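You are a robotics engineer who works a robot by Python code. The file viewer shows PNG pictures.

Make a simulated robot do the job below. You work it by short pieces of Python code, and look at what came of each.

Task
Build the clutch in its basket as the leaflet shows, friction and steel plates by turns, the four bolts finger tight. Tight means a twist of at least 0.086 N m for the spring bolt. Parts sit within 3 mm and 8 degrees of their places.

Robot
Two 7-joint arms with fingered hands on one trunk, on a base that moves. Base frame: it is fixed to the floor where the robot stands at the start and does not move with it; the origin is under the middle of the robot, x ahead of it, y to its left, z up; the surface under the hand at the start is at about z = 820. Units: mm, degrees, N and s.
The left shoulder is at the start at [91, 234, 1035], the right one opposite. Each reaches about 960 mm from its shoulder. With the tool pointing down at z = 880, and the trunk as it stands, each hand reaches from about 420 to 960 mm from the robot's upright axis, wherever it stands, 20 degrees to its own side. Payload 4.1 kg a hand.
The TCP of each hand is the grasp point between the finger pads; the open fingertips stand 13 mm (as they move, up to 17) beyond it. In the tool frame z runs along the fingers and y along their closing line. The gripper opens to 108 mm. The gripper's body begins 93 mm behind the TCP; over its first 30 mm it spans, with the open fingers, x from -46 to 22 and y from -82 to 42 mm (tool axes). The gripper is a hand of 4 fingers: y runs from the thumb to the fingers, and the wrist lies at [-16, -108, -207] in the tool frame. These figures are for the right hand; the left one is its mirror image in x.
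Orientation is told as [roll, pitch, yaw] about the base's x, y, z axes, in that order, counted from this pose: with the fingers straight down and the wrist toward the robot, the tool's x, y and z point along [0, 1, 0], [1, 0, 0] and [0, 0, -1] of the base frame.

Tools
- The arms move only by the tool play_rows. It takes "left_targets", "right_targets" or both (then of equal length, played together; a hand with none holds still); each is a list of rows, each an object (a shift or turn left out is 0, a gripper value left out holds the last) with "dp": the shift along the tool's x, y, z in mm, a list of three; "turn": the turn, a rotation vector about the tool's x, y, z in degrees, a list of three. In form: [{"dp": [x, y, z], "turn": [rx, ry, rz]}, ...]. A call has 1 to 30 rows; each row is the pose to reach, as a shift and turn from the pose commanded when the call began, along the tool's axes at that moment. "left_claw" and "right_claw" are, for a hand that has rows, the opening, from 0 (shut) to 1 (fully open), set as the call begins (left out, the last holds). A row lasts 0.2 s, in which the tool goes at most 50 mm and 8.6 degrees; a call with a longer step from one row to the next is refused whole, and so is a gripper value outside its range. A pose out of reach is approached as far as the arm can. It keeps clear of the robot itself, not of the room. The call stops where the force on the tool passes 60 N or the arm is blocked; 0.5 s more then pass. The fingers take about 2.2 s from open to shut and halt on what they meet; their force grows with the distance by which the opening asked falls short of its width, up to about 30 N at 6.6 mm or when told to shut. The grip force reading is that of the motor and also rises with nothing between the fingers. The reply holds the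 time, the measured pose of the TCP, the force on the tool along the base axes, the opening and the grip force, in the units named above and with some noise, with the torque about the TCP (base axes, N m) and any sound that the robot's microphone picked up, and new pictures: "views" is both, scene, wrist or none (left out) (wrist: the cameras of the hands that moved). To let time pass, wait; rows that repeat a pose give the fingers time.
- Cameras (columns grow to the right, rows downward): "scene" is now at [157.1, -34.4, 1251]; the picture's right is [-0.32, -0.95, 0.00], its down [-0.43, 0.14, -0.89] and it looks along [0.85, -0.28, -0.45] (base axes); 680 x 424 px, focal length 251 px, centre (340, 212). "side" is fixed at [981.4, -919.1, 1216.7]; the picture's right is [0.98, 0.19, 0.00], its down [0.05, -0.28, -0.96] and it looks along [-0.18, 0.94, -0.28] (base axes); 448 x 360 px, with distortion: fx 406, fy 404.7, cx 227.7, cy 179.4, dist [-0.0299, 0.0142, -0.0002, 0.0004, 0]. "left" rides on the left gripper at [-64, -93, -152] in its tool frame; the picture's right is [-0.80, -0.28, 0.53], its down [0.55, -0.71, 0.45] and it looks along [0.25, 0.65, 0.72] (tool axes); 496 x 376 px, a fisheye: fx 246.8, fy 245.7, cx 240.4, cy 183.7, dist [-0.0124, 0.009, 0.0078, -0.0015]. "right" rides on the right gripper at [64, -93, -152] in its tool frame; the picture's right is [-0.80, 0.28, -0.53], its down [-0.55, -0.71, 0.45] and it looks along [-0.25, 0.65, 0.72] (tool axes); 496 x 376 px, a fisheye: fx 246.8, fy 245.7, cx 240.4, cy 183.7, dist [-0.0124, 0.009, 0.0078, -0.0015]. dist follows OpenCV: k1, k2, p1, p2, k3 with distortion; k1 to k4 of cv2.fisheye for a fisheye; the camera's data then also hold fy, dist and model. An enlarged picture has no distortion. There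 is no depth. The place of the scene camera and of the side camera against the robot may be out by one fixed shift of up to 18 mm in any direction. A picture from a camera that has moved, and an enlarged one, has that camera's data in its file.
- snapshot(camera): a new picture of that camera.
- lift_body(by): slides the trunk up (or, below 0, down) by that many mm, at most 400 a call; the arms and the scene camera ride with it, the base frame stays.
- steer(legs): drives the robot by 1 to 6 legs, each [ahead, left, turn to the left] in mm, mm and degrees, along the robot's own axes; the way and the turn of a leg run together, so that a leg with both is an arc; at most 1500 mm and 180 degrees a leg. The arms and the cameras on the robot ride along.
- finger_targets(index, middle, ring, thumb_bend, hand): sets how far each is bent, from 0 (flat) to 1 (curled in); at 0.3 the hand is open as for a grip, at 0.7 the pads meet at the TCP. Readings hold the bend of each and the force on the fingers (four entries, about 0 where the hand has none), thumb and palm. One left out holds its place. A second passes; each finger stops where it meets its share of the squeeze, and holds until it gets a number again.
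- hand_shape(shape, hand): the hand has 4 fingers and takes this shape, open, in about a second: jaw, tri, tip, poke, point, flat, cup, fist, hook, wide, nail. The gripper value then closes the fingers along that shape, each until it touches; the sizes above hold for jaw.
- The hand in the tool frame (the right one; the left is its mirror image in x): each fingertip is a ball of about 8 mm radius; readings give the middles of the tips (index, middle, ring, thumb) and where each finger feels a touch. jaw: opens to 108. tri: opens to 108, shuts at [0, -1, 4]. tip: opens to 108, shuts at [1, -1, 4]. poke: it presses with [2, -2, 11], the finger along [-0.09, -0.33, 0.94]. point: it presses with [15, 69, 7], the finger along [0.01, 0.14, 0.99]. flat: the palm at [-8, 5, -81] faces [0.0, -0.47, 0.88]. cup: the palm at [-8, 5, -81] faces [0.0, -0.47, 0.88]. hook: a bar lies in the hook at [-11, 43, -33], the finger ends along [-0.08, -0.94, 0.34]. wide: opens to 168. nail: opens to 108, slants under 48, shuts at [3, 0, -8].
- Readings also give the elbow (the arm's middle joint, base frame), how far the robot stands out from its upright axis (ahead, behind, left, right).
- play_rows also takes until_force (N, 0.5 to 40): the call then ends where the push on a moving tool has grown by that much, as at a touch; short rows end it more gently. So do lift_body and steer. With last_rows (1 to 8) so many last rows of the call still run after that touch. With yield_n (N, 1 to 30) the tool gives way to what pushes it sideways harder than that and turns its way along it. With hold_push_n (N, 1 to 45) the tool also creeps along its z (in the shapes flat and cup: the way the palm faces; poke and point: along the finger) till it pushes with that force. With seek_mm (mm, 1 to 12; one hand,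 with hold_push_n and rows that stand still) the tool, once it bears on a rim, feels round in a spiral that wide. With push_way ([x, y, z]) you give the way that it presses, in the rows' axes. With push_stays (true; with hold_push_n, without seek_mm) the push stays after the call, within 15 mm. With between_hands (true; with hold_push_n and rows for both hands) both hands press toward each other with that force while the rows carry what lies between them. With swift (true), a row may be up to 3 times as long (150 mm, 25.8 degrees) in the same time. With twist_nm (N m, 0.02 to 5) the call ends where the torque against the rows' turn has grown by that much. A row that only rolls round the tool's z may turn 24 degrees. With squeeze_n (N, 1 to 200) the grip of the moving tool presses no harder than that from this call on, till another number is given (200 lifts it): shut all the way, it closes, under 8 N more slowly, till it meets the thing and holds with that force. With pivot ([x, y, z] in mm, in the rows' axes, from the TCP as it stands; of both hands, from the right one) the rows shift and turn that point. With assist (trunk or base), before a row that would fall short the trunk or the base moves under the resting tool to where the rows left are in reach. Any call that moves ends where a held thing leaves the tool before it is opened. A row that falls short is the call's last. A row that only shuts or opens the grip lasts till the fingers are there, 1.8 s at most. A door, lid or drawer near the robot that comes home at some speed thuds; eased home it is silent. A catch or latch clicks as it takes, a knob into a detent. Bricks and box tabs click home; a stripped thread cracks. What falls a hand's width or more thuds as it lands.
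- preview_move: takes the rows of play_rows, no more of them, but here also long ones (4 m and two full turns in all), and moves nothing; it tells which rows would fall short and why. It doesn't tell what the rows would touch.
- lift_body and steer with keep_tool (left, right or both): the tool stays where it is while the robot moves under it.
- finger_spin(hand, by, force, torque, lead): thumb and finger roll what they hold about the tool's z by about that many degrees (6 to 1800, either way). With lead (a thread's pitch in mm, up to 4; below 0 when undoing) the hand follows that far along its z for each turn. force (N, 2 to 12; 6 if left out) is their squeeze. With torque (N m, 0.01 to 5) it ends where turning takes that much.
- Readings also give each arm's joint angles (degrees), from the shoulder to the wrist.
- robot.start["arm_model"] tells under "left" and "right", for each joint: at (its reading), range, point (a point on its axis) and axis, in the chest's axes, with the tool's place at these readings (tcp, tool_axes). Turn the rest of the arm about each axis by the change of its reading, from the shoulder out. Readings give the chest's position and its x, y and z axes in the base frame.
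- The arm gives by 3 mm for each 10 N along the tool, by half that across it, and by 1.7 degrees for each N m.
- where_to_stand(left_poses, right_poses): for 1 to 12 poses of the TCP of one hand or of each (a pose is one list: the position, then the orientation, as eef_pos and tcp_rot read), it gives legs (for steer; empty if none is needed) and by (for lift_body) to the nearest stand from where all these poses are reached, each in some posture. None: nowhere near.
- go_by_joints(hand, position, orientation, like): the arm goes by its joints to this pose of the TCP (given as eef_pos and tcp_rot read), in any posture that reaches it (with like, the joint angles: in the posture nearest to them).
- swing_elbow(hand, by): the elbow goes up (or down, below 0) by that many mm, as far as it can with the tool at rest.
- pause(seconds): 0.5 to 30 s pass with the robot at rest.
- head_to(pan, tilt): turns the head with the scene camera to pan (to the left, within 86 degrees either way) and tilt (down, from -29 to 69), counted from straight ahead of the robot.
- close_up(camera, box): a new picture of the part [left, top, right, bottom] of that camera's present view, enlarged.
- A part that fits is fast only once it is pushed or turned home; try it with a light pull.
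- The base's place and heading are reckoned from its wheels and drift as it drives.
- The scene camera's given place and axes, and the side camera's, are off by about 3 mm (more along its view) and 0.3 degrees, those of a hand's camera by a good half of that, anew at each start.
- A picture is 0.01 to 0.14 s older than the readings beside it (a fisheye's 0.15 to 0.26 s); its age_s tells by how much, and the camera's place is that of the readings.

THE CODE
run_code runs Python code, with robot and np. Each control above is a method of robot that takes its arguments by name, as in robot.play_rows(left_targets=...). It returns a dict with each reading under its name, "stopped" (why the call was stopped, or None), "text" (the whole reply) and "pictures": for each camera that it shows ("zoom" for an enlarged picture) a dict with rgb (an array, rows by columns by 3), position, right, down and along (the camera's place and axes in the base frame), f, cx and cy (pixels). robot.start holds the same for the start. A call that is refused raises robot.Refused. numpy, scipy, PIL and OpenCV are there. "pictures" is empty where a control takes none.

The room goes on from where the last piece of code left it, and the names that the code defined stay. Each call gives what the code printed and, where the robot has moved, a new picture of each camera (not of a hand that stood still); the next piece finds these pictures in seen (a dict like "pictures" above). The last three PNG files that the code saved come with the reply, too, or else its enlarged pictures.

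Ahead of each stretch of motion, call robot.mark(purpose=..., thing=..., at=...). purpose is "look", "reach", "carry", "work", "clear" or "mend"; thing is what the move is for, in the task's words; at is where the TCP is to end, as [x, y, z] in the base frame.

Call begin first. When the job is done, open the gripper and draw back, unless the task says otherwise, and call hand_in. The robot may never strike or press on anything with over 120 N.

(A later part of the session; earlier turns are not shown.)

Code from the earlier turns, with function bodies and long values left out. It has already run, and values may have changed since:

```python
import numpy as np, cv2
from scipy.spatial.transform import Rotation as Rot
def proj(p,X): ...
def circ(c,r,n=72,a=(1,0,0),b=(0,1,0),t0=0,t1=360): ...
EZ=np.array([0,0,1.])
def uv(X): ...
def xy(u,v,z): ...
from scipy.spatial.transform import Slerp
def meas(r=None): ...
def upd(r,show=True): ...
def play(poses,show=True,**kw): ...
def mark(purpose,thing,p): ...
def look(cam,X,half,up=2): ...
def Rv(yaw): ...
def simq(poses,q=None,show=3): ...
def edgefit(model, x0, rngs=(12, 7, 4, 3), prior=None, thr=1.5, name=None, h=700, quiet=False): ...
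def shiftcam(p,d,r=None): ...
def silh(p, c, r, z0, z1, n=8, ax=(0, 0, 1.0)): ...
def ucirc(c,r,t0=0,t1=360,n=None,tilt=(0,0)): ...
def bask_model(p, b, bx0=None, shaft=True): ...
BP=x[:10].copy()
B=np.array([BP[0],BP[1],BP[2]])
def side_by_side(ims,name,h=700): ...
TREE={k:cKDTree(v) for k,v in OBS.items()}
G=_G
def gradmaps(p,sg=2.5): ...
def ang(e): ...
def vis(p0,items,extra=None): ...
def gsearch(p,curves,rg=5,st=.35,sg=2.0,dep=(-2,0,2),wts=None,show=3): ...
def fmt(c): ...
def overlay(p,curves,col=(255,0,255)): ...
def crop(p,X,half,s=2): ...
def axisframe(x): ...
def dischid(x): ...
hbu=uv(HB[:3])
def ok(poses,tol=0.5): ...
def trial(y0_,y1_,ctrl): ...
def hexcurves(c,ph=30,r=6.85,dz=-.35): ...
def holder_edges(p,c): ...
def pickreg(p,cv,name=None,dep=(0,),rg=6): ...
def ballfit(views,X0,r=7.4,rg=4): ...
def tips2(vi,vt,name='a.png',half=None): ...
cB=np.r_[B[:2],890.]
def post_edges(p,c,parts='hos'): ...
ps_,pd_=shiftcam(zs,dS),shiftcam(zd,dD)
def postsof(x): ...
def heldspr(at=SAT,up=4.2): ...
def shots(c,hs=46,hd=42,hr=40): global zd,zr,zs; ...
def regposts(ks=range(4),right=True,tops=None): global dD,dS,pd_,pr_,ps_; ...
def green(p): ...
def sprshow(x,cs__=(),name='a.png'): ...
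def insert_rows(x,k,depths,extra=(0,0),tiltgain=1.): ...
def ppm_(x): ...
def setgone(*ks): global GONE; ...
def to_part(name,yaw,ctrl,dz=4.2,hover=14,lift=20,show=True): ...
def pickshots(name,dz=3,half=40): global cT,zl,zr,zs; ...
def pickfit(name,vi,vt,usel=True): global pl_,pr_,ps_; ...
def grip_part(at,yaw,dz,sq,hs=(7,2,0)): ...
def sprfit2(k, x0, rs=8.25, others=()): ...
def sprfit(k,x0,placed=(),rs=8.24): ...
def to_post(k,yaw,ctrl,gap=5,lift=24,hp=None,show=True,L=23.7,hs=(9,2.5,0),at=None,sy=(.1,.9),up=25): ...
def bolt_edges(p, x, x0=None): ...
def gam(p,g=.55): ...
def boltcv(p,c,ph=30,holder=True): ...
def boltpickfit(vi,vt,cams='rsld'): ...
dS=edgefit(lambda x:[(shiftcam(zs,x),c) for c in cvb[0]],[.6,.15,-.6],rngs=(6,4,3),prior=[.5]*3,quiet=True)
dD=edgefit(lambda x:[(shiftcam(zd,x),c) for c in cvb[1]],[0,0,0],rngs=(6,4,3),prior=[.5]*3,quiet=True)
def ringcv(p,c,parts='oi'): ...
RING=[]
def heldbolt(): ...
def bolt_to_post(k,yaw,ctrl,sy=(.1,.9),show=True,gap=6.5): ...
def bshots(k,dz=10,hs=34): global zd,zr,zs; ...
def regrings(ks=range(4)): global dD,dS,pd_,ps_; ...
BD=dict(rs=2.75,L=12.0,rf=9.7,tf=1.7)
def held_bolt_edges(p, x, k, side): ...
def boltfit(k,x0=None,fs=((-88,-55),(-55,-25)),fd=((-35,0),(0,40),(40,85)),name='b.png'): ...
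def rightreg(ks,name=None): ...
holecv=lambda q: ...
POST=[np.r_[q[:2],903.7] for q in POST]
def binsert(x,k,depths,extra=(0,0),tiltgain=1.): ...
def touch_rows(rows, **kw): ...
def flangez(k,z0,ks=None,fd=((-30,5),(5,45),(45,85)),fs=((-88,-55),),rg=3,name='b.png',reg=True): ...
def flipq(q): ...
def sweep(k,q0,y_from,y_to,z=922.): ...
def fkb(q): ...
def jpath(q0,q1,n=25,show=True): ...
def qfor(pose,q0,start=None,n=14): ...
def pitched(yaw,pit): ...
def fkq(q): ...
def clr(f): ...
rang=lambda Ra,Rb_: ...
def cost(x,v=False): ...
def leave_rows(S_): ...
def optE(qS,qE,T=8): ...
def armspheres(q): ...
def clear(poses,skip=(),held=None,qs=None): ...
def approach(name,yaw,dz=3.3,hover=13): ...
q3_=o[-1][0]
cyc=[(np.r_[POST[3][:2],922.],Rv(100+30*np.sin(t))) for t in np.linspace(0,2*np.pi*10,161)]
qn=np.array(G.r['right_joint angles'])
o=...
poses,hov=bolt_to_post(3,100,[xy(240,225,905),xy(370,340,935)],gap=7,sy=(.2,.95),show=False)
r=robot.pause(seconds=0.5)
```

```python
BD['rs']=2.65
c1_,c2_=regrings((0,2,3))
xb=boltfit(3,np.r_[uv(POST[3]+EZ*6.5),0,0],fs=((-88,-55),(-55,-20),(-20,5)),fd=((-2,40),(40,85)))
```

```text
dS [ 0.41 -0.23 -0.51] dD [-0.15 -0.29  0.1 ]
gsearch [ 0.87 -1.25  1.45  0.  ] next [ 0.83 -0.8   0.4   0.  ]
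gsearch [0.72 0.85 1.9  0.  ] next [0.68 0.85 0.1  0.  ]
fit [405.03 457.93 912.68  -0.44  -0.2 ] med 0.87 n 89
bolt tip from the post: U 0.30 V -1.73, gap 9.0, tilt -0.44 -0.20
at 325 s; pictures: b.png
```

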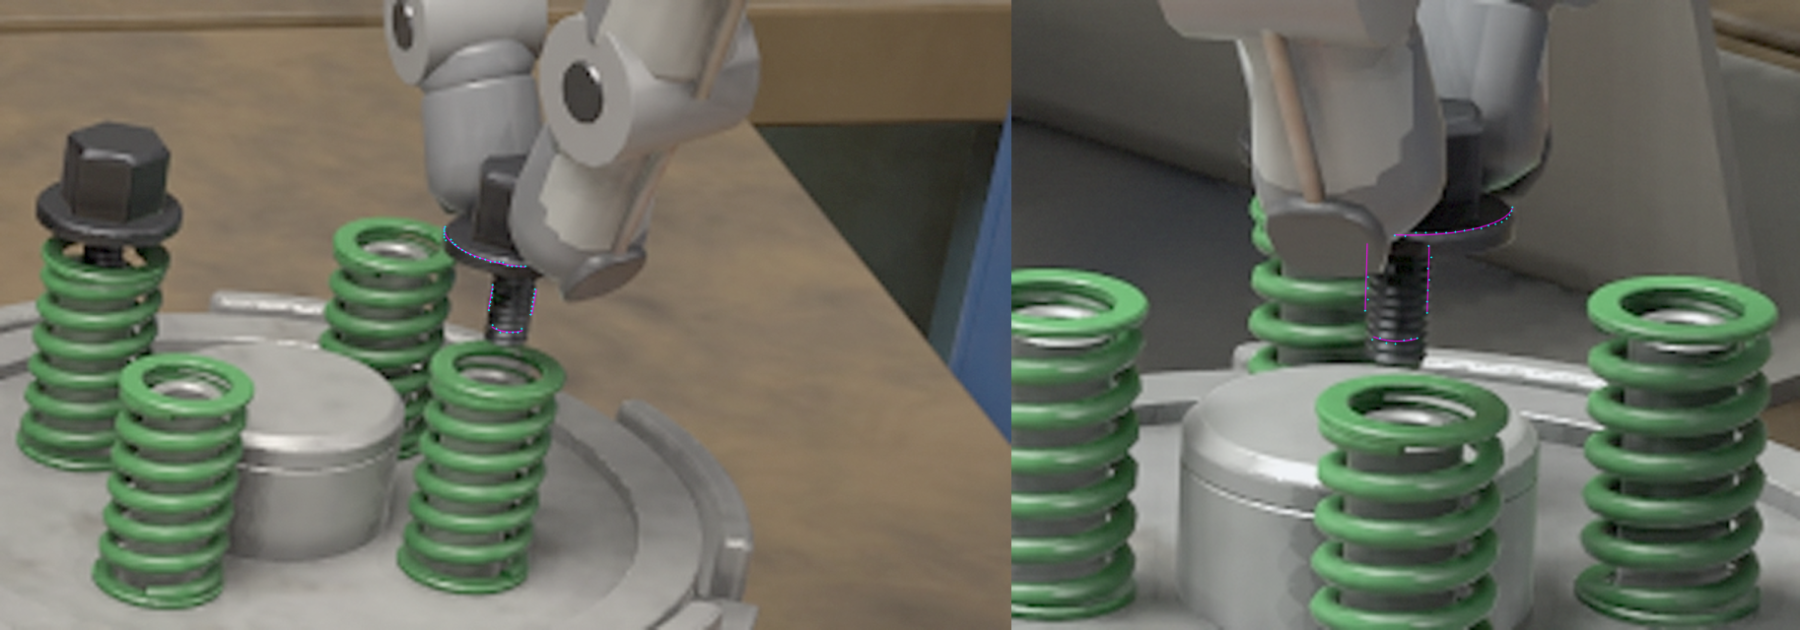

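```python
BD['tf']=1.8
def held_bolt_edges(p,x,k,side):
    c,e1,e2,n=axisframe(x); A0=ang(p['position']-POST[k]); out=list(silh(p,c,BD['rs'],1.2,BD['L']-(5.5 if p is ps_ else 4.2),7,n))
    out.append(circ(c,BD['rs']-.35,8,e1,e2,A0-55,A0+55))
    for t0,t1 in side:
        out.append(circ(c+n*BD['L'],BD['rf'],8,e1,e2,A0+t0,A0+t1))
        if p is pd_: out.append(circ(c+n*(BD['L']+BD['tf']),BD['rf']-.2,6,e1,e2,A0+t0,A0+t1))
    return out
def boltfit2(k,x0,fs,fd,name='b.png'):
    x=edgefit(lambda x:[(p,c) for p,sd in ((ps_,fs),(pd_,fd)) for c in held_bolt_edges(p,x,k,sd)],x0,rngs=(9,6,4),prior=[3,3,3,3,3],quiet=True)
    side_by_side([overlay(q,held_bolt_edges(p,x,k,sd)+list(silh(p,np.r_[POST[k][:2],0],4.96,890,902.5,6))) for p,sd in ((ps_,fs),(pd_,fd)) for q in [crop(p,POST[k]+EZ*9,19,2)]],name,800)
    u_=uv(POST[k]); print('bolt tip from the post: U %.2f V %.2f, gap %.1f, tilt %.2f %.2f'%(x[0]-u_[0],x[1]-u_[1],x[2]-u_[2],x[3],x[4])); return x
xb=boltfit2(3,xb-[0,0,2.1,0,0],((-88,-55),(-55,-20),(-20,5)),((-2,40),(40,85)))
```

```text
bolt tip from the post: U 0.36 V -1.97, gap 7.0, tilt 0.07 1.12
at 325 s; pictures: b.png
```

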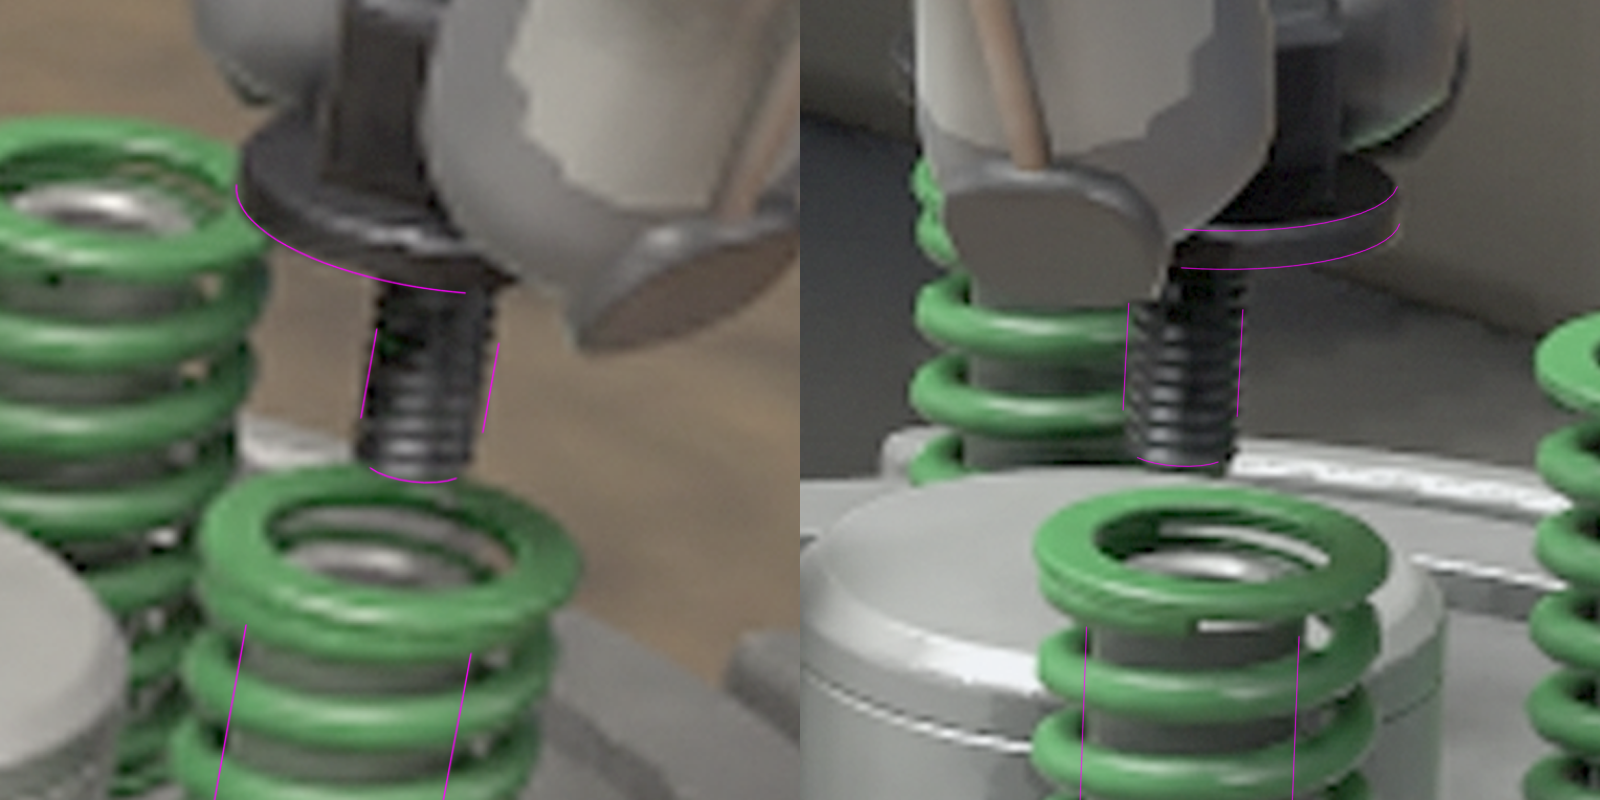

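```python
rows=ok(binsert(xb,3,(-3.5,-1.2,.6,2.3,3.7,4.6,5.3,5.9,6.5),extra=(.25,.15)))
z_hover=G.cmd[0][2]
r=touch_rows(rows,until_force=2.5)
print('tip under the post top',z_hover-G.cmd[0][2]-(xb[2]-903.7))
def flangez(k,z0,ks=None,fd=((-2,40),(40,85)),fs=((-88,-55),(-55,-20)),rg=2.,name='b.png'):
    regrings([j for j in range(4) if j!=k and j not in DONE] if ks is None else ks); u_=uv(POST[k])
    def cvs__(z_): 
        c=np.r_[POST[k][:2],z_]; out=[]
        for p,sd,hs in ((pd_,fd,(0,BD['tf'])),(ps_,fs,(0,))):
            A0=ang(p['position']-c); out+=[(p,ucirc(c+EZ*h,BD['rf']-(.2 if h else 0),A0+t0,A0+t1,8)) for t0,t1 in sd for h in hs]
        return out
    gm={id(p):gradmaps(p,2.5) for p in (ps_,pd_)}; best=[]
    for z_ in np.arange(z0-rg,z0+rg,.05):
        s_=0
        for p,c in cvs__(z_):
            q=np.round(proj(p,c)).astype(int); s_+=np.minimum(np.linalg.norm(gm[id(p)][1][q[:,1],q[:,0]],axis=1),4).mean()
        best.append((s_,z_))
    z_=max(best)[1]
    side_by_side([overlay(crop(p,POST[k]+EZ*6,19,2),[c for q,c in cvs__(z_) if q is p]) for p in (ps_,pd_)],name,640)
    print('flange underside z %.2f (over the spring top %.2f)'%(z_,z_-RING[k][2])); return z_
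DONE=[1]
bshots(3,6,34); f0_=flangez(3,911)
```

```text
!! off 2.6
t 328.0 stop stopped in row 10 (right hand): the force on the tool changed by as much as was asked; the commanded pose now lies on the row's line, as far along as the tool got | uv [405.41 462.94 923.6 ] rpy [ -0.3   -0.7  100.09] F [0.4, -1.2, 0.8] M [0.02, -0.04, 0.0] w 6.7 ff [9.3, 0.0, 0.0, 0.1, 10.0, 0.1]
   tips [[1.7, 9.9, 5.4], [-9.2, -1.7, -64.0], [-27.2, -4.5, -70.9], [-0.1, -13.1, 2.8]] q [83.8, 61.4, -72.0, 79.4, 75.9, -60.6, 35.6] elb [ 582.   41. 1090.] chest z 1018.1
   >> right_touch: [[1.9, 4.9, 5.0], -, -, [1.6, -6.5, 3.0]] | right joints allow a turn about the tool's z of: [100.0, -50.0] | stopped in row 10 (right hand): the force on the tool changed by as much as was asked; the commanded pose now lies on the row's line, as far along as the tool got
tip under the post top 5.157208037850751
dS [ 0.39 -0.27 -0.53] dD [-0.16 -0.44  0.12]
flange underside z 910.80 (over the spring top 5.04)
at 328 s; pictures: scene, right, side, a.png, b.png
```

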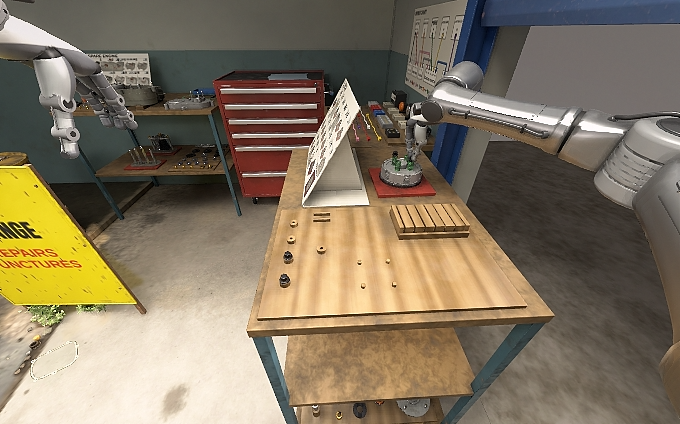

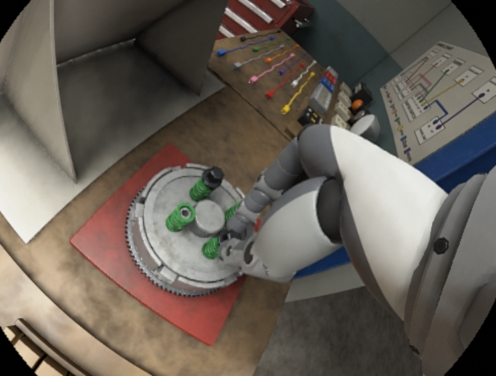

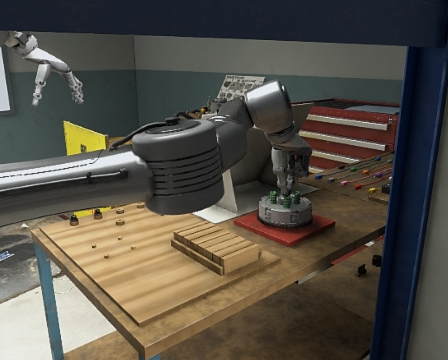

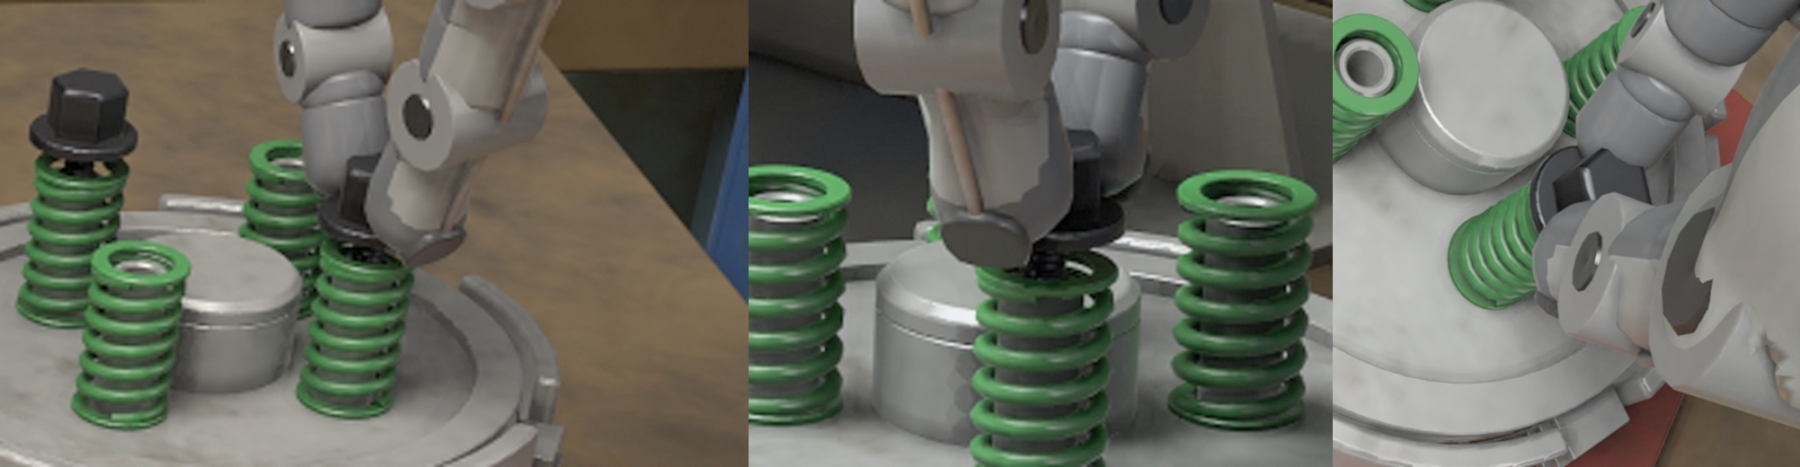

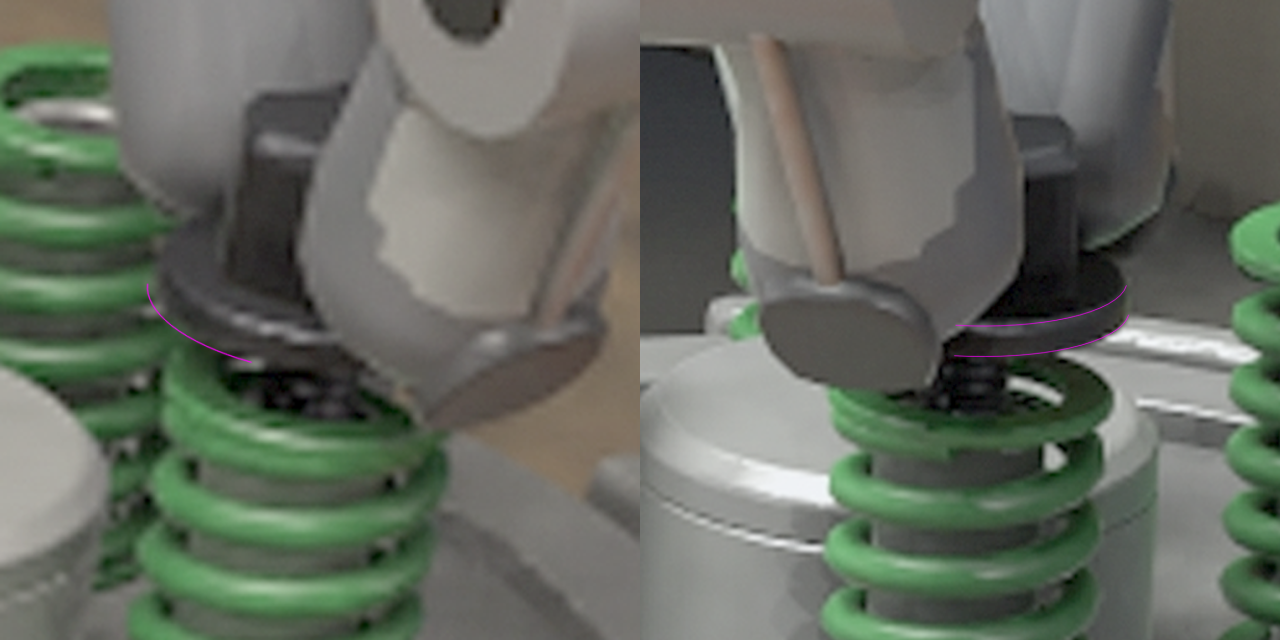

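```python
mark('work','spring bolt',G.cmd[0]-EZ*5)
def spin(by,**kw):
    r_=robot.finger_spin(hand='right',by=by,**kw); upd(r_); print([l for l in r_['text'].split('\n') if l.startswith(('fingers','strokes','stopped','sound','heard','micro','torque'))]); return r_
r=spin(360,force=6,torque=0.12,lead=0.8)
bshots(3,6,34); f1_=flangez(3,909.9)
```

```text
t 383.7 stop None | uv [403.97 462.36 922.3 ] rpy [ 0.3  -1.   40.19] F [-0.4, -0.8, 0.6] M [0.0, -0.01, -0.01] w 34.1 ff [0.1, 0.0, 0.1, 0.1, 0.0, 0.1]
   tips [[-0.1, 24.6, 3.9], [-9.4, -4.9, -51.0], [-27.4, -7.1, -60.7], [-2.2, -25.1, 3.5]] q [76.6, 41.7, -51.1, 68.6, 39.7, -103.5, 84.2] elb [ 489.   91. 1014.] chest z 1017.9
   >> right_mean force: [0.45, -0.15, 0.52] | fingers rolled: 360.0 | strokes: 6
['fingers rolled: 360.0', 'strokes: 6']
dS [ 0.59 -0.61 -0.58] dD [ 0.08 -0.29  0.53]
flange underside z 910.00 (over the spring top 4.24)
at 384 s; pictures: scene, right, side, a.png, b.png
```

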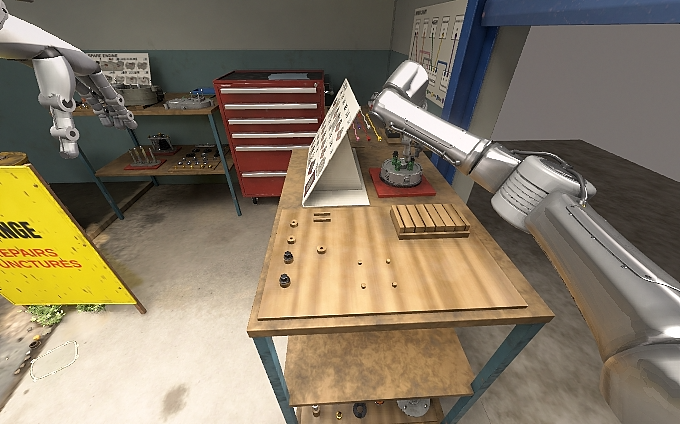

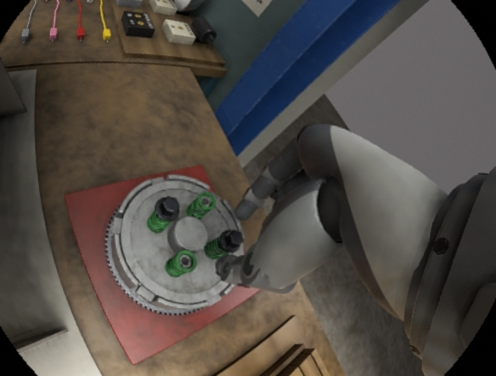

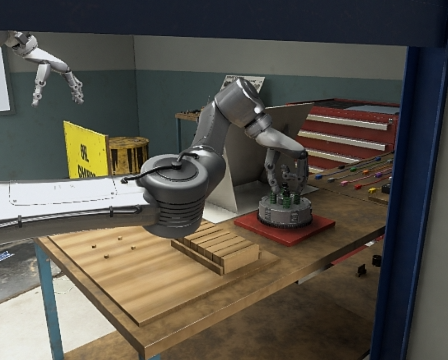

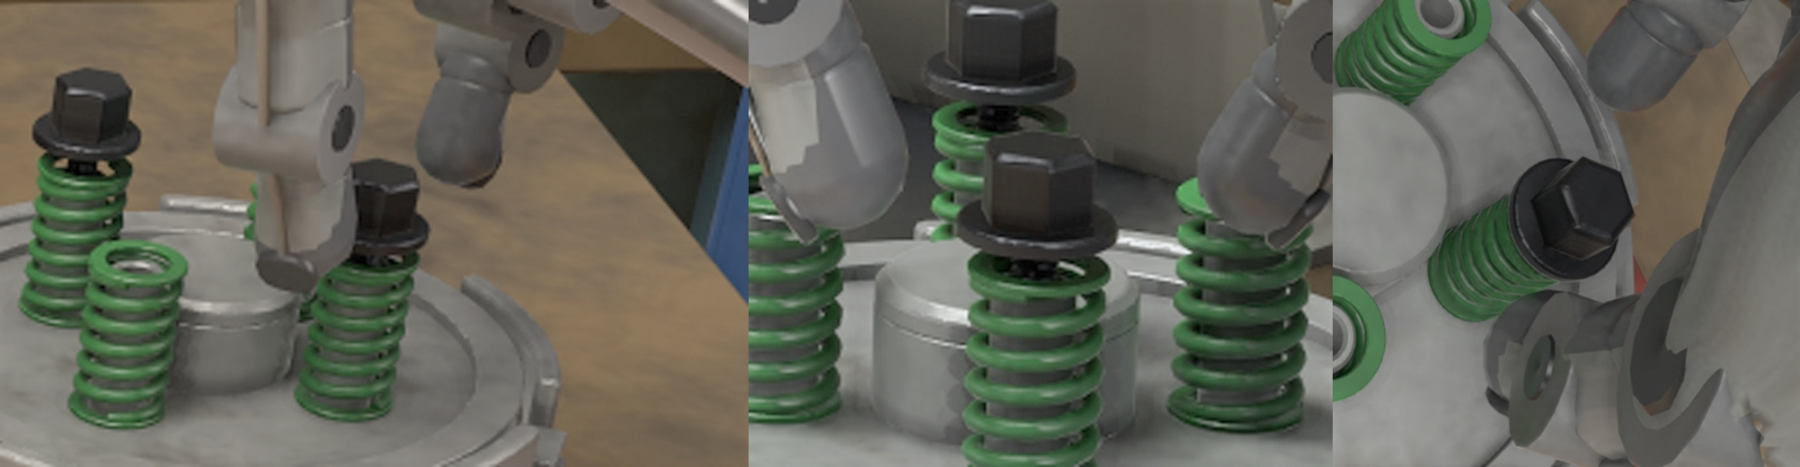

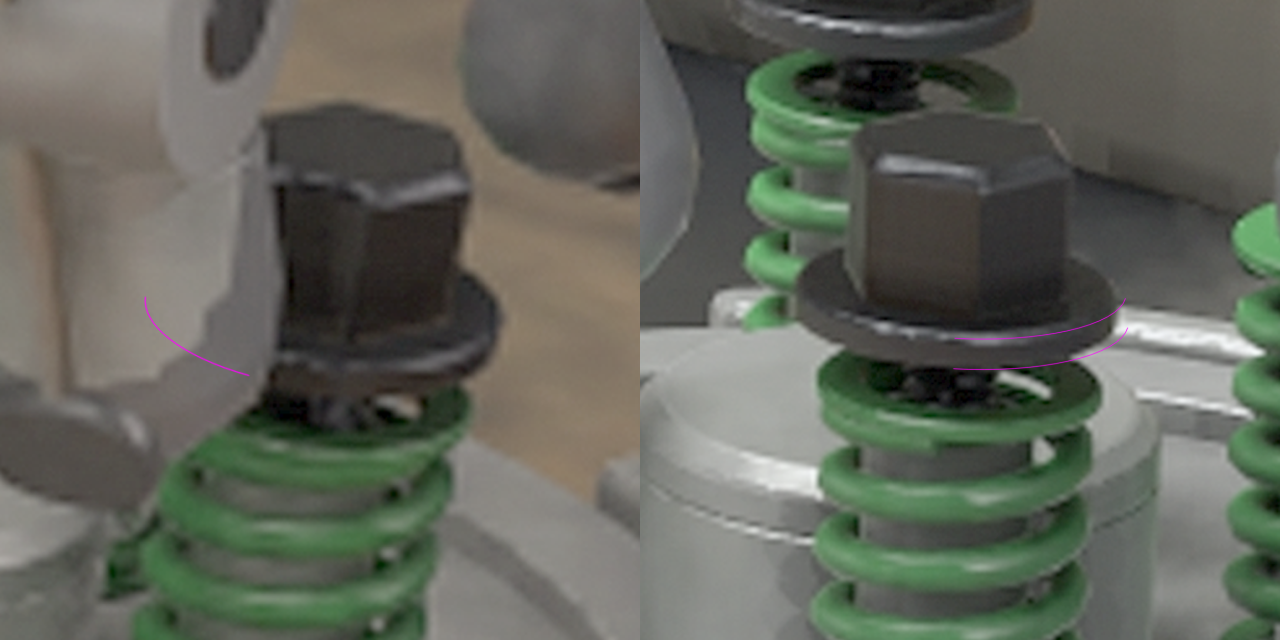

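```python
G.cmd=meas()
def regbasket():
    global dS,dD
    z1=look('scene',cB,72,2); z2=look('side',cB,70,2.5)
    cvb=[vis(p,bask_model(p,BP,shaft=False),dischid([hbu[0],hbu[1],874,46.8,0,0])) for p in (z1,z2)]
    dS=edgefit(lambda x:[(shiftcam(z1,x),c) for c in cvb[0]],[.7,.3,-.6],rngs=(6,4,3),prior=[.6]*3,quiet=True); dD=edgefit(lambda x:[(shiftcam(z2,x),c) for c in cvb[1]],[0,0,.1],rngs=(6,4,3),prior=[.3]*3,quiet=True)
    print('dS',dS.round(2),'dD',dD.round(2))
def topviews(half=42,z=908):
    global ps_,pd_
    ps_=shiftcam(gam(look('scene',np.r_[B[:2],z],half,2),.6),dS); pd_=shiftcam(gam(look('side',np.r_[B[:2],z],half,2.5),.6),dD)
def boltmodel(p,x,arcs):
    c=xy(*x[:3]); A0=ang(p['position']-c); out=[]
    for t0,t1 in arcs: out.append(ucirc(c,BD['rf'],A0+t0,A0+t1,8))
    if p is pd_:
        for t0,t1 in arcs: out.append(ucirc(c+EZ*BD['tf'],BD['rf']-.2,A0+t0,A0+t1,6))
    return out
ALLARC=((-88,-50),(-50,0),(0,50),(50,88))
def boltpos(k,z0,fs=ALLARC,fd=ALLARC,rg=1.2):
    X0=np.r_[POST[k][:2],z0]; rays=[]
    for p,arcs in ((ps_,fs),(pd_,fd)):
        d=gsearch(p,boltmodel(p,uv(X0),arcs),rg=rg,st=.1,sg=2.5,dep=(0,),show=0); X=X0-d; rays.append((p['position'],(X-p['position'])/np.linalg.norm(X-p['position'])))
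    X=np.linalg.solve(sum(np.eye(3)-np.outer(d,d) for o,d in rays),sum((np.eye(3)-np.outer(d,d))@o for o,d in rays))
    x=edgefit(lambda x:[(p,c) for p,arcs in ((ps_,fs),(pd_,fd)) for c in boltmodel(p,x,arcs)],uv(X),rngs=(5,3),prior=[1,1,1],quiet=True)
    d=x[:2]-np.array([384.2,478.7]); print('bolt',k,x.round(2),'radius %.2f phase %.2f, over the spring top %.2f'%(np.hypot(*d),np.degrees(np.arctan2(d[1],d[0]))%90,x[2]-905.8)); return x,(fs,fd)
def showbolts(res,name='b.png',extra=()):
    side_by_side([overlay(p,[c for x,ar in res for c in boltmodel(p,x,ar[i])]+list(extra)) for i,p in enumerate((ps_,pd_))],name,640)
regbasket(); topviews()
res_=[boltpos(1,910.7),boltpos(3,910.1,fs=((-10,20),(20,50),(50,88)))]; showbolts(res_)
zr=look('right',POST[3]+EZ*10,40,2)
```

```text
dS [ 0.88  0.43 -0.68] dD [-0.01  0.02  0.16]
bolt 1 [363.54 498.36 910.65] radius 28.52 phase 46.42, over the spring top 4.85
bolt 3 [403.94 459.98 909.89] radius 27.20 phase 46.52, over the spring top 4.09
at 384 s; pictures: b.png
```

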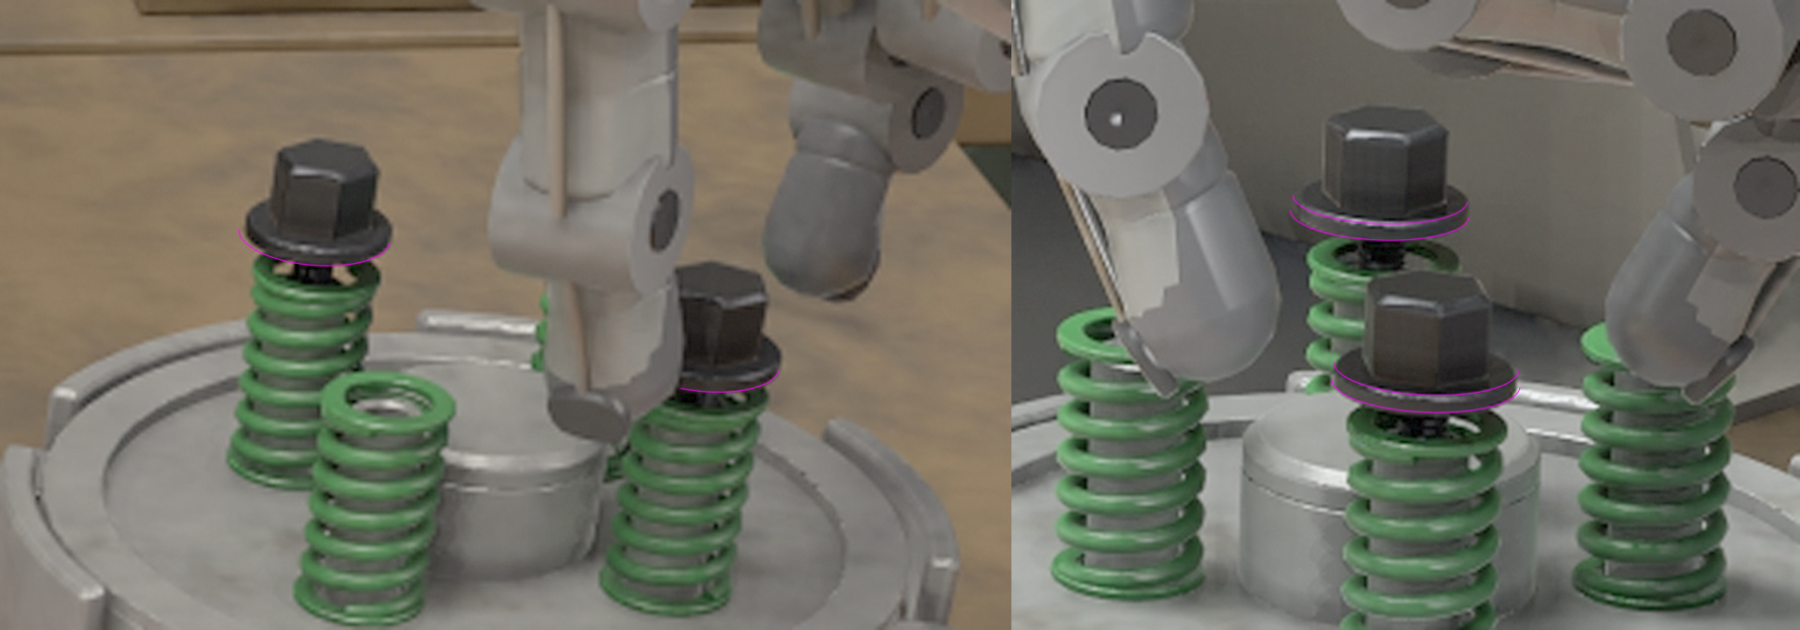

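```python
POST=postsof([384.0,478.9,903.7,46.5]); BX=xy(*res_[1][0]); print(uv(POST[3]).round(2),uv(BX).round(2))
def headcv(p,c,ph=None):
    A0=ang(p['position']-c); return [ucirc(c+EZ*BD['tf'],9.45,A0+t,A0+t+30,6) for t in range(-120,120,30)]
pr_=pickreg(gam(zr,.7),headcv(zr,BX),rg=5,dep=(-2,0,2))
side_by_side([overlay(pr_,headcv(pr_,BX))],'b.png',500)
Xi,Xt,m_=tips2([(pr_,50,200),(ps_,60,190),(pd_,95,200)],[(pr_,190,280),(pd_,-20,85)],half=G.r['right_grip_width']/2+7.3)
print('bolt axis in commanded tool axes',(G.cmd[1].T@(BX+EZ*10.8-G.cmd[0])).round(2),'(z: head top)')
qn=np.array(G.r['right_joint angles'])
ys=list(range(40,171,10)); ps__=[(np.r_[G.cmd[0][:2],921.],Rv(y)) for y in ys]; o=simq(ps__,show=0)
for y,p_,o_ in zip(ys,ps__,o): print(y,o_[0].round().astype(int),np.round(o_[1]).astype(int),round(o_[3],1),{a_+'/'+b_[:5]:int(v[0]) for (a_,b_),v in clear([p_],skip=[s for s in TREE if s not in ('leaflet','door','table')],qs=[o_[0]]).items()})
```

```text
[404.31 459.63 903.7 ] [403.94 459.98 909.89]
gsearch [1. 1. 0. 2.] next [ 0.97  1.25 -1.25 -2.  ]
reg [ 1.76 -1.13 -0.77] in cam axes [ 1.03 -0.16  1.97]
ball miss [np.float64(0.68), np.float64(0.12), np.float64(0.6)] tool [-1.24 24.29  4.27]
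ball miss [np.float64(0.32), np.float64(0.32)] tool [ -2.81 -24.03   4.43]
middle in commanded tool axes [-2.03  0.13  4.35]
bolt axis in commanded tool axes [-1.8  -1.59  1.57] (z: head top)
40 [  77   41  -51   66   40 -103   83] [ 481   95 1014] 0.0 {'hand/leafl': 21, 'arm/leafl': 1}
50 [ 75  44 -50  71  42 -98  76] [ 502   87 1011] 0.0 {'hand/leafl': 26, 'arm/leafl': 20}
60 [ 74  47 -49  74  45 -93  68] [ 520   80 1009] 0.0 {}
70 [ 72  49 -48  76  48 -88  60] [ 535   73 1008] 0.0 {}
80 [ 72  51 -47  77  52 -83  50] [ 547   67 1008] 0.0 {}
90 [ 71  52 -46  77  57 -79  40] [ 555   62 1009] 0.0 {}
100 [ 71  53 -45  76  62 -76  28] [ 560   60 1011] 0.0 {}
110 [ 71  53 -43  73  69 -74  16] [ 561   59 1014] 0.0 {}
120 [ 72  52 -42  69  76 -73   2] [ 557   62 1018] 0.0 {}
130 [ 74  51 -41  63  82 -75 -12] [ 547   68 1025] 0.0 {}
140 [ 76  49 -40  55  88 -78 -27] [ 531   76 1034] 0.0 {}
150 [ 80  46 -40  44  92 -83 -42] [ 504   87 1050] 0.0 {}
160 [ 85  40 -37  29  91 -90 -59] [ 463   99 1072] 4.2 {}
170 [ 93  34 -36   9  89 -97 -77] [ 410  104 1111] 27.1 {}
at 384 s; pictures: b.png, a.png
```

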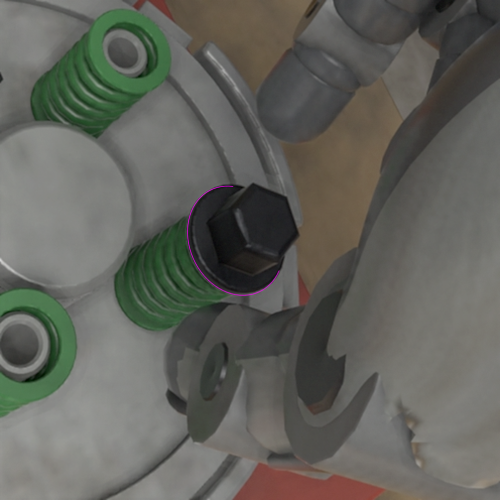

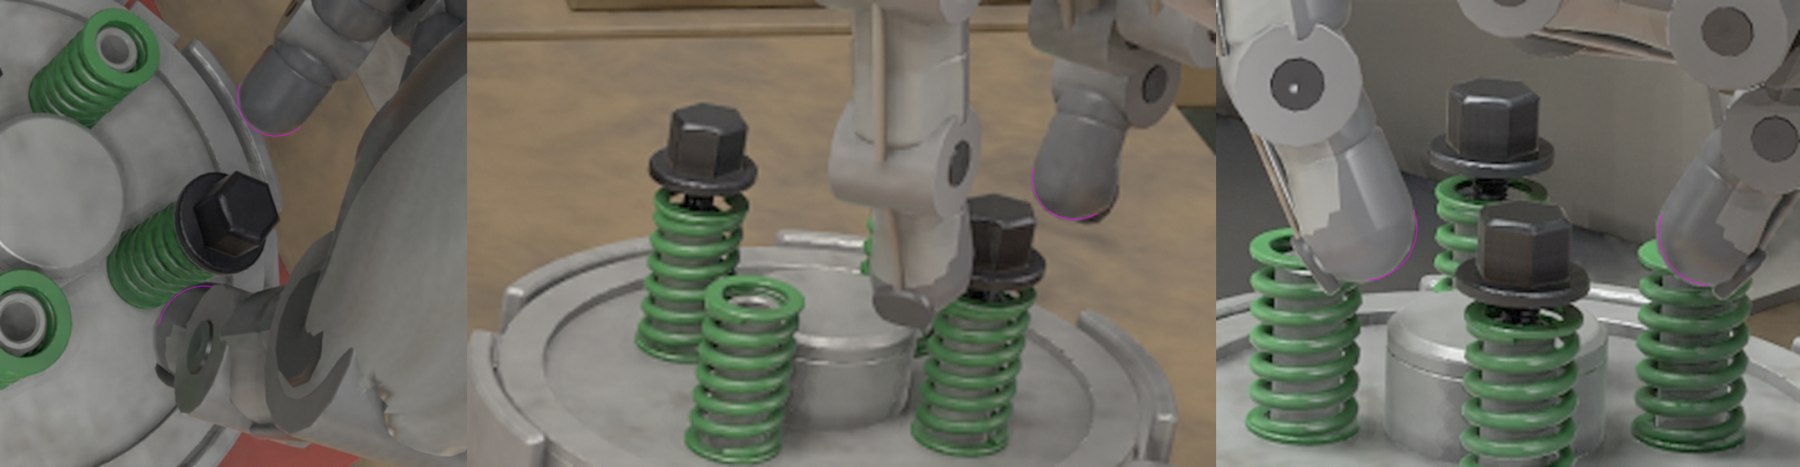

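```python
class SP: pass
CP=np.array([0.55,-1.3,3.8])      # middle of the shut pinch in the true tool frame
def real_mid_open(m,w):           # measured middle of the open tips -> middle they will have when shut on the head
    return np.array(m)+np.array([.35+.04*(w-6),-.7,0.])
def err_from(m,w): return G.cmd[1]@(real_mid_open(m,w)-CP)     # true TCP minus my commanded TCP
def spose(yaw,zball):
    ys_=sorted(SP.e); e=np.array([np.interp(yaw,ys_,[SP.e[y][i] for y in ys_]) for i in range(3)]); R_=Rv(yaw)
    return np.r_[SP.axis[:2],zball]-R_@CP-e,R_
SP.axis=BX.copy(); SP.e={40:err_from(m_,34)}; SP.z=BX[2]+10.8-3.3; print(SP.e, SP.z)
def swing(y0,y1,fr,z0,z1): return [spose(y0+(y1-y0)*f,z0+(z1-z0)*f) for f in fr]
rows=swing(40.2,142,(.05,.22,.43,.64,.83,.95,1),SP.z,SP.z)
rows=[(G.cmd[0]*.5+rows[0][0]*.5,Slerp([0,1],Rot.from_matrix([G.cmd[1],rows[0][1]]))(.999).as_matrix())]+rows[1:]
mark('work','spring bolt',rows[-1][0]-EZ*4)
r=play(ok(rows),right_claw=0.17)
topviews(34,912); zr=look('right',POST[3]+EZ*10,34,2)
side_by_side([p['rgb'] for p in (ps_,pd_,gam(zr,.7))],'a.png',520)
```

```text
{40: array([ 0.8 , -1.06, -0.54])} 917.389879705891
t 385.6 stop None | uv [400.62 461.33 922.9 ] rpy [  0.    -0.1  141.99] F [0.5, 0.0, -1.5] M [0.03, 0.0, 0.0] w 17.8 ff [0.0, 0.1, 0.0, 0.0, 0.0, 0.0]
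   tips [[-0.4, 16.8, 4.5], [-8.3, -4.2, -50.4], [-26.6, -8.3, -59.2], [0.1, -18.0, 3.0]] q [75.5, 48.4, -37.0, 56.1, 87.0, -80.5, -27.9] elb [ 532.   75. 1031.] chest z 1017.9
   >> right joints allow a turn about the tool's z of: [140.0, -10.0]
at 386 s; pictures: scene, right, side, a.png
```

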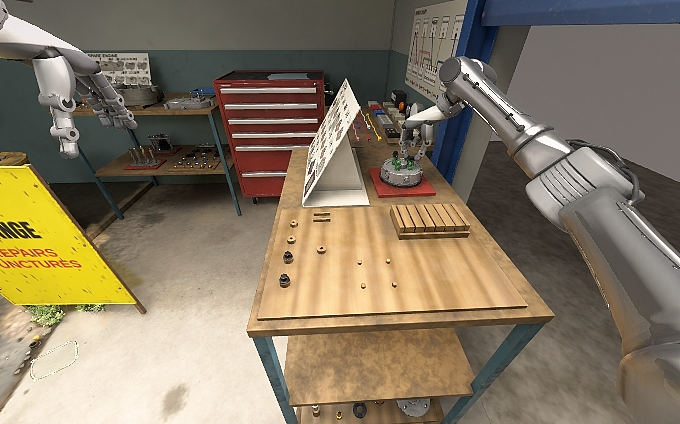

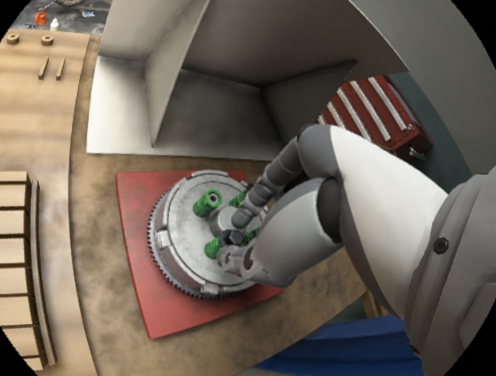

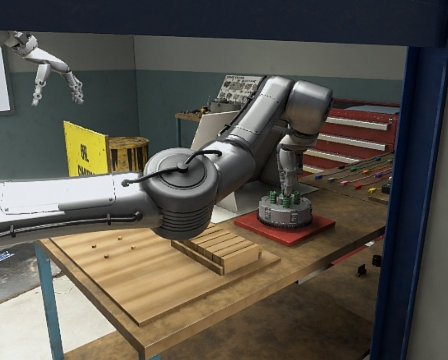

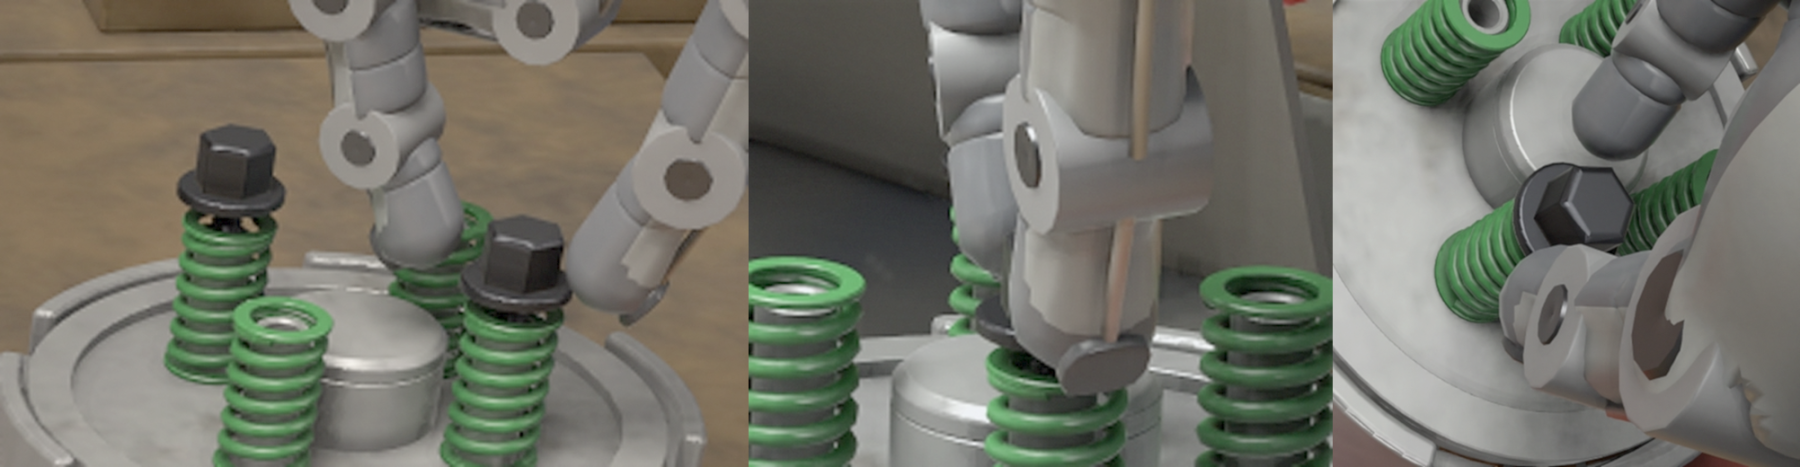

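```python
def centre(k,z0,vi,vt,fs=ALLARC,fd=ALLARC,arcR=(-120,120),X=None):
    global pr_,BX
    if X is None: x,_=boltpos(k,z0,fs,fd); BX=xy(*x)
    else: BX=X
    A0=ang(zr['position']-BX); cv=[ucirc(BX+EZ*BD['tf'],9.45,A0+t,A0+t+30,6) for t in range(arcR[0],arcR[1],30)]
    pr_=pickreg(gam(zr,.7),cv,rg=5,dep=(-2,0,2)); d_={'r':pr_,'s':ps_,'d':pd_}
    Xi,Xt,m=tips2([(d_[c],t0,t1) for c,t0,t1 in vi],[(d_[c],t0,t1) for c,t0,t1 in vt],half=G.r['right_grip_width']/2+7.6)
    side_by_side([overlay(pr_,cv),overlay(ps_,boltmodel(ps_,uv(BX),fs)),overlay(pd_,boltmodel(pd_,uv(BX),fd))],'b.png',420)
    b_=G.cmd[1].T@(BX+EZ*7.5-G.cmd[0]); print('grip point on the bolt minus shut pinch (tool axes)',(b_-real_mid_open(m,G.r['right_grip_width'])).round(2)); return m
regbasket(); topviews(34,912)
m_=centre(3,909.9,[('r',50,200),('s',10,150)],[('r',190,280),('s',90,230),('d',110,190)],X=BX,arcR=(-120,0))
print(err_from(m_,17.8))
```

```text
dS [ 0.93  0.46 -0.7 ] dD [-0.    0.03  0.17]
gsearch [ 1.   -0.25 -0.25  0.  ] next [ 1.   -1.25  0.25  0.  ]
reg [-0.5   0.11 -0.  ] in cam axes [-0.29 -0.41  0.04]
ball miss [np.float64(0.23), np.float64(0.23)] tool [ 0.58 15.99  4.84]
ball miss [np.float64(0.52), np.float64(0.4), np.float64(0.81)] tool [  0.68 -17.72   3.67]
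middle in commanded tool axes [ 0.63 -0.87  4.26]
grip point on the bolt minus shut pinch (tool axes) [-1.4  -0.97  0.08]
[-0.8  -0.49 -0.46]
at 386 s; pictures: a.png, b.png
```

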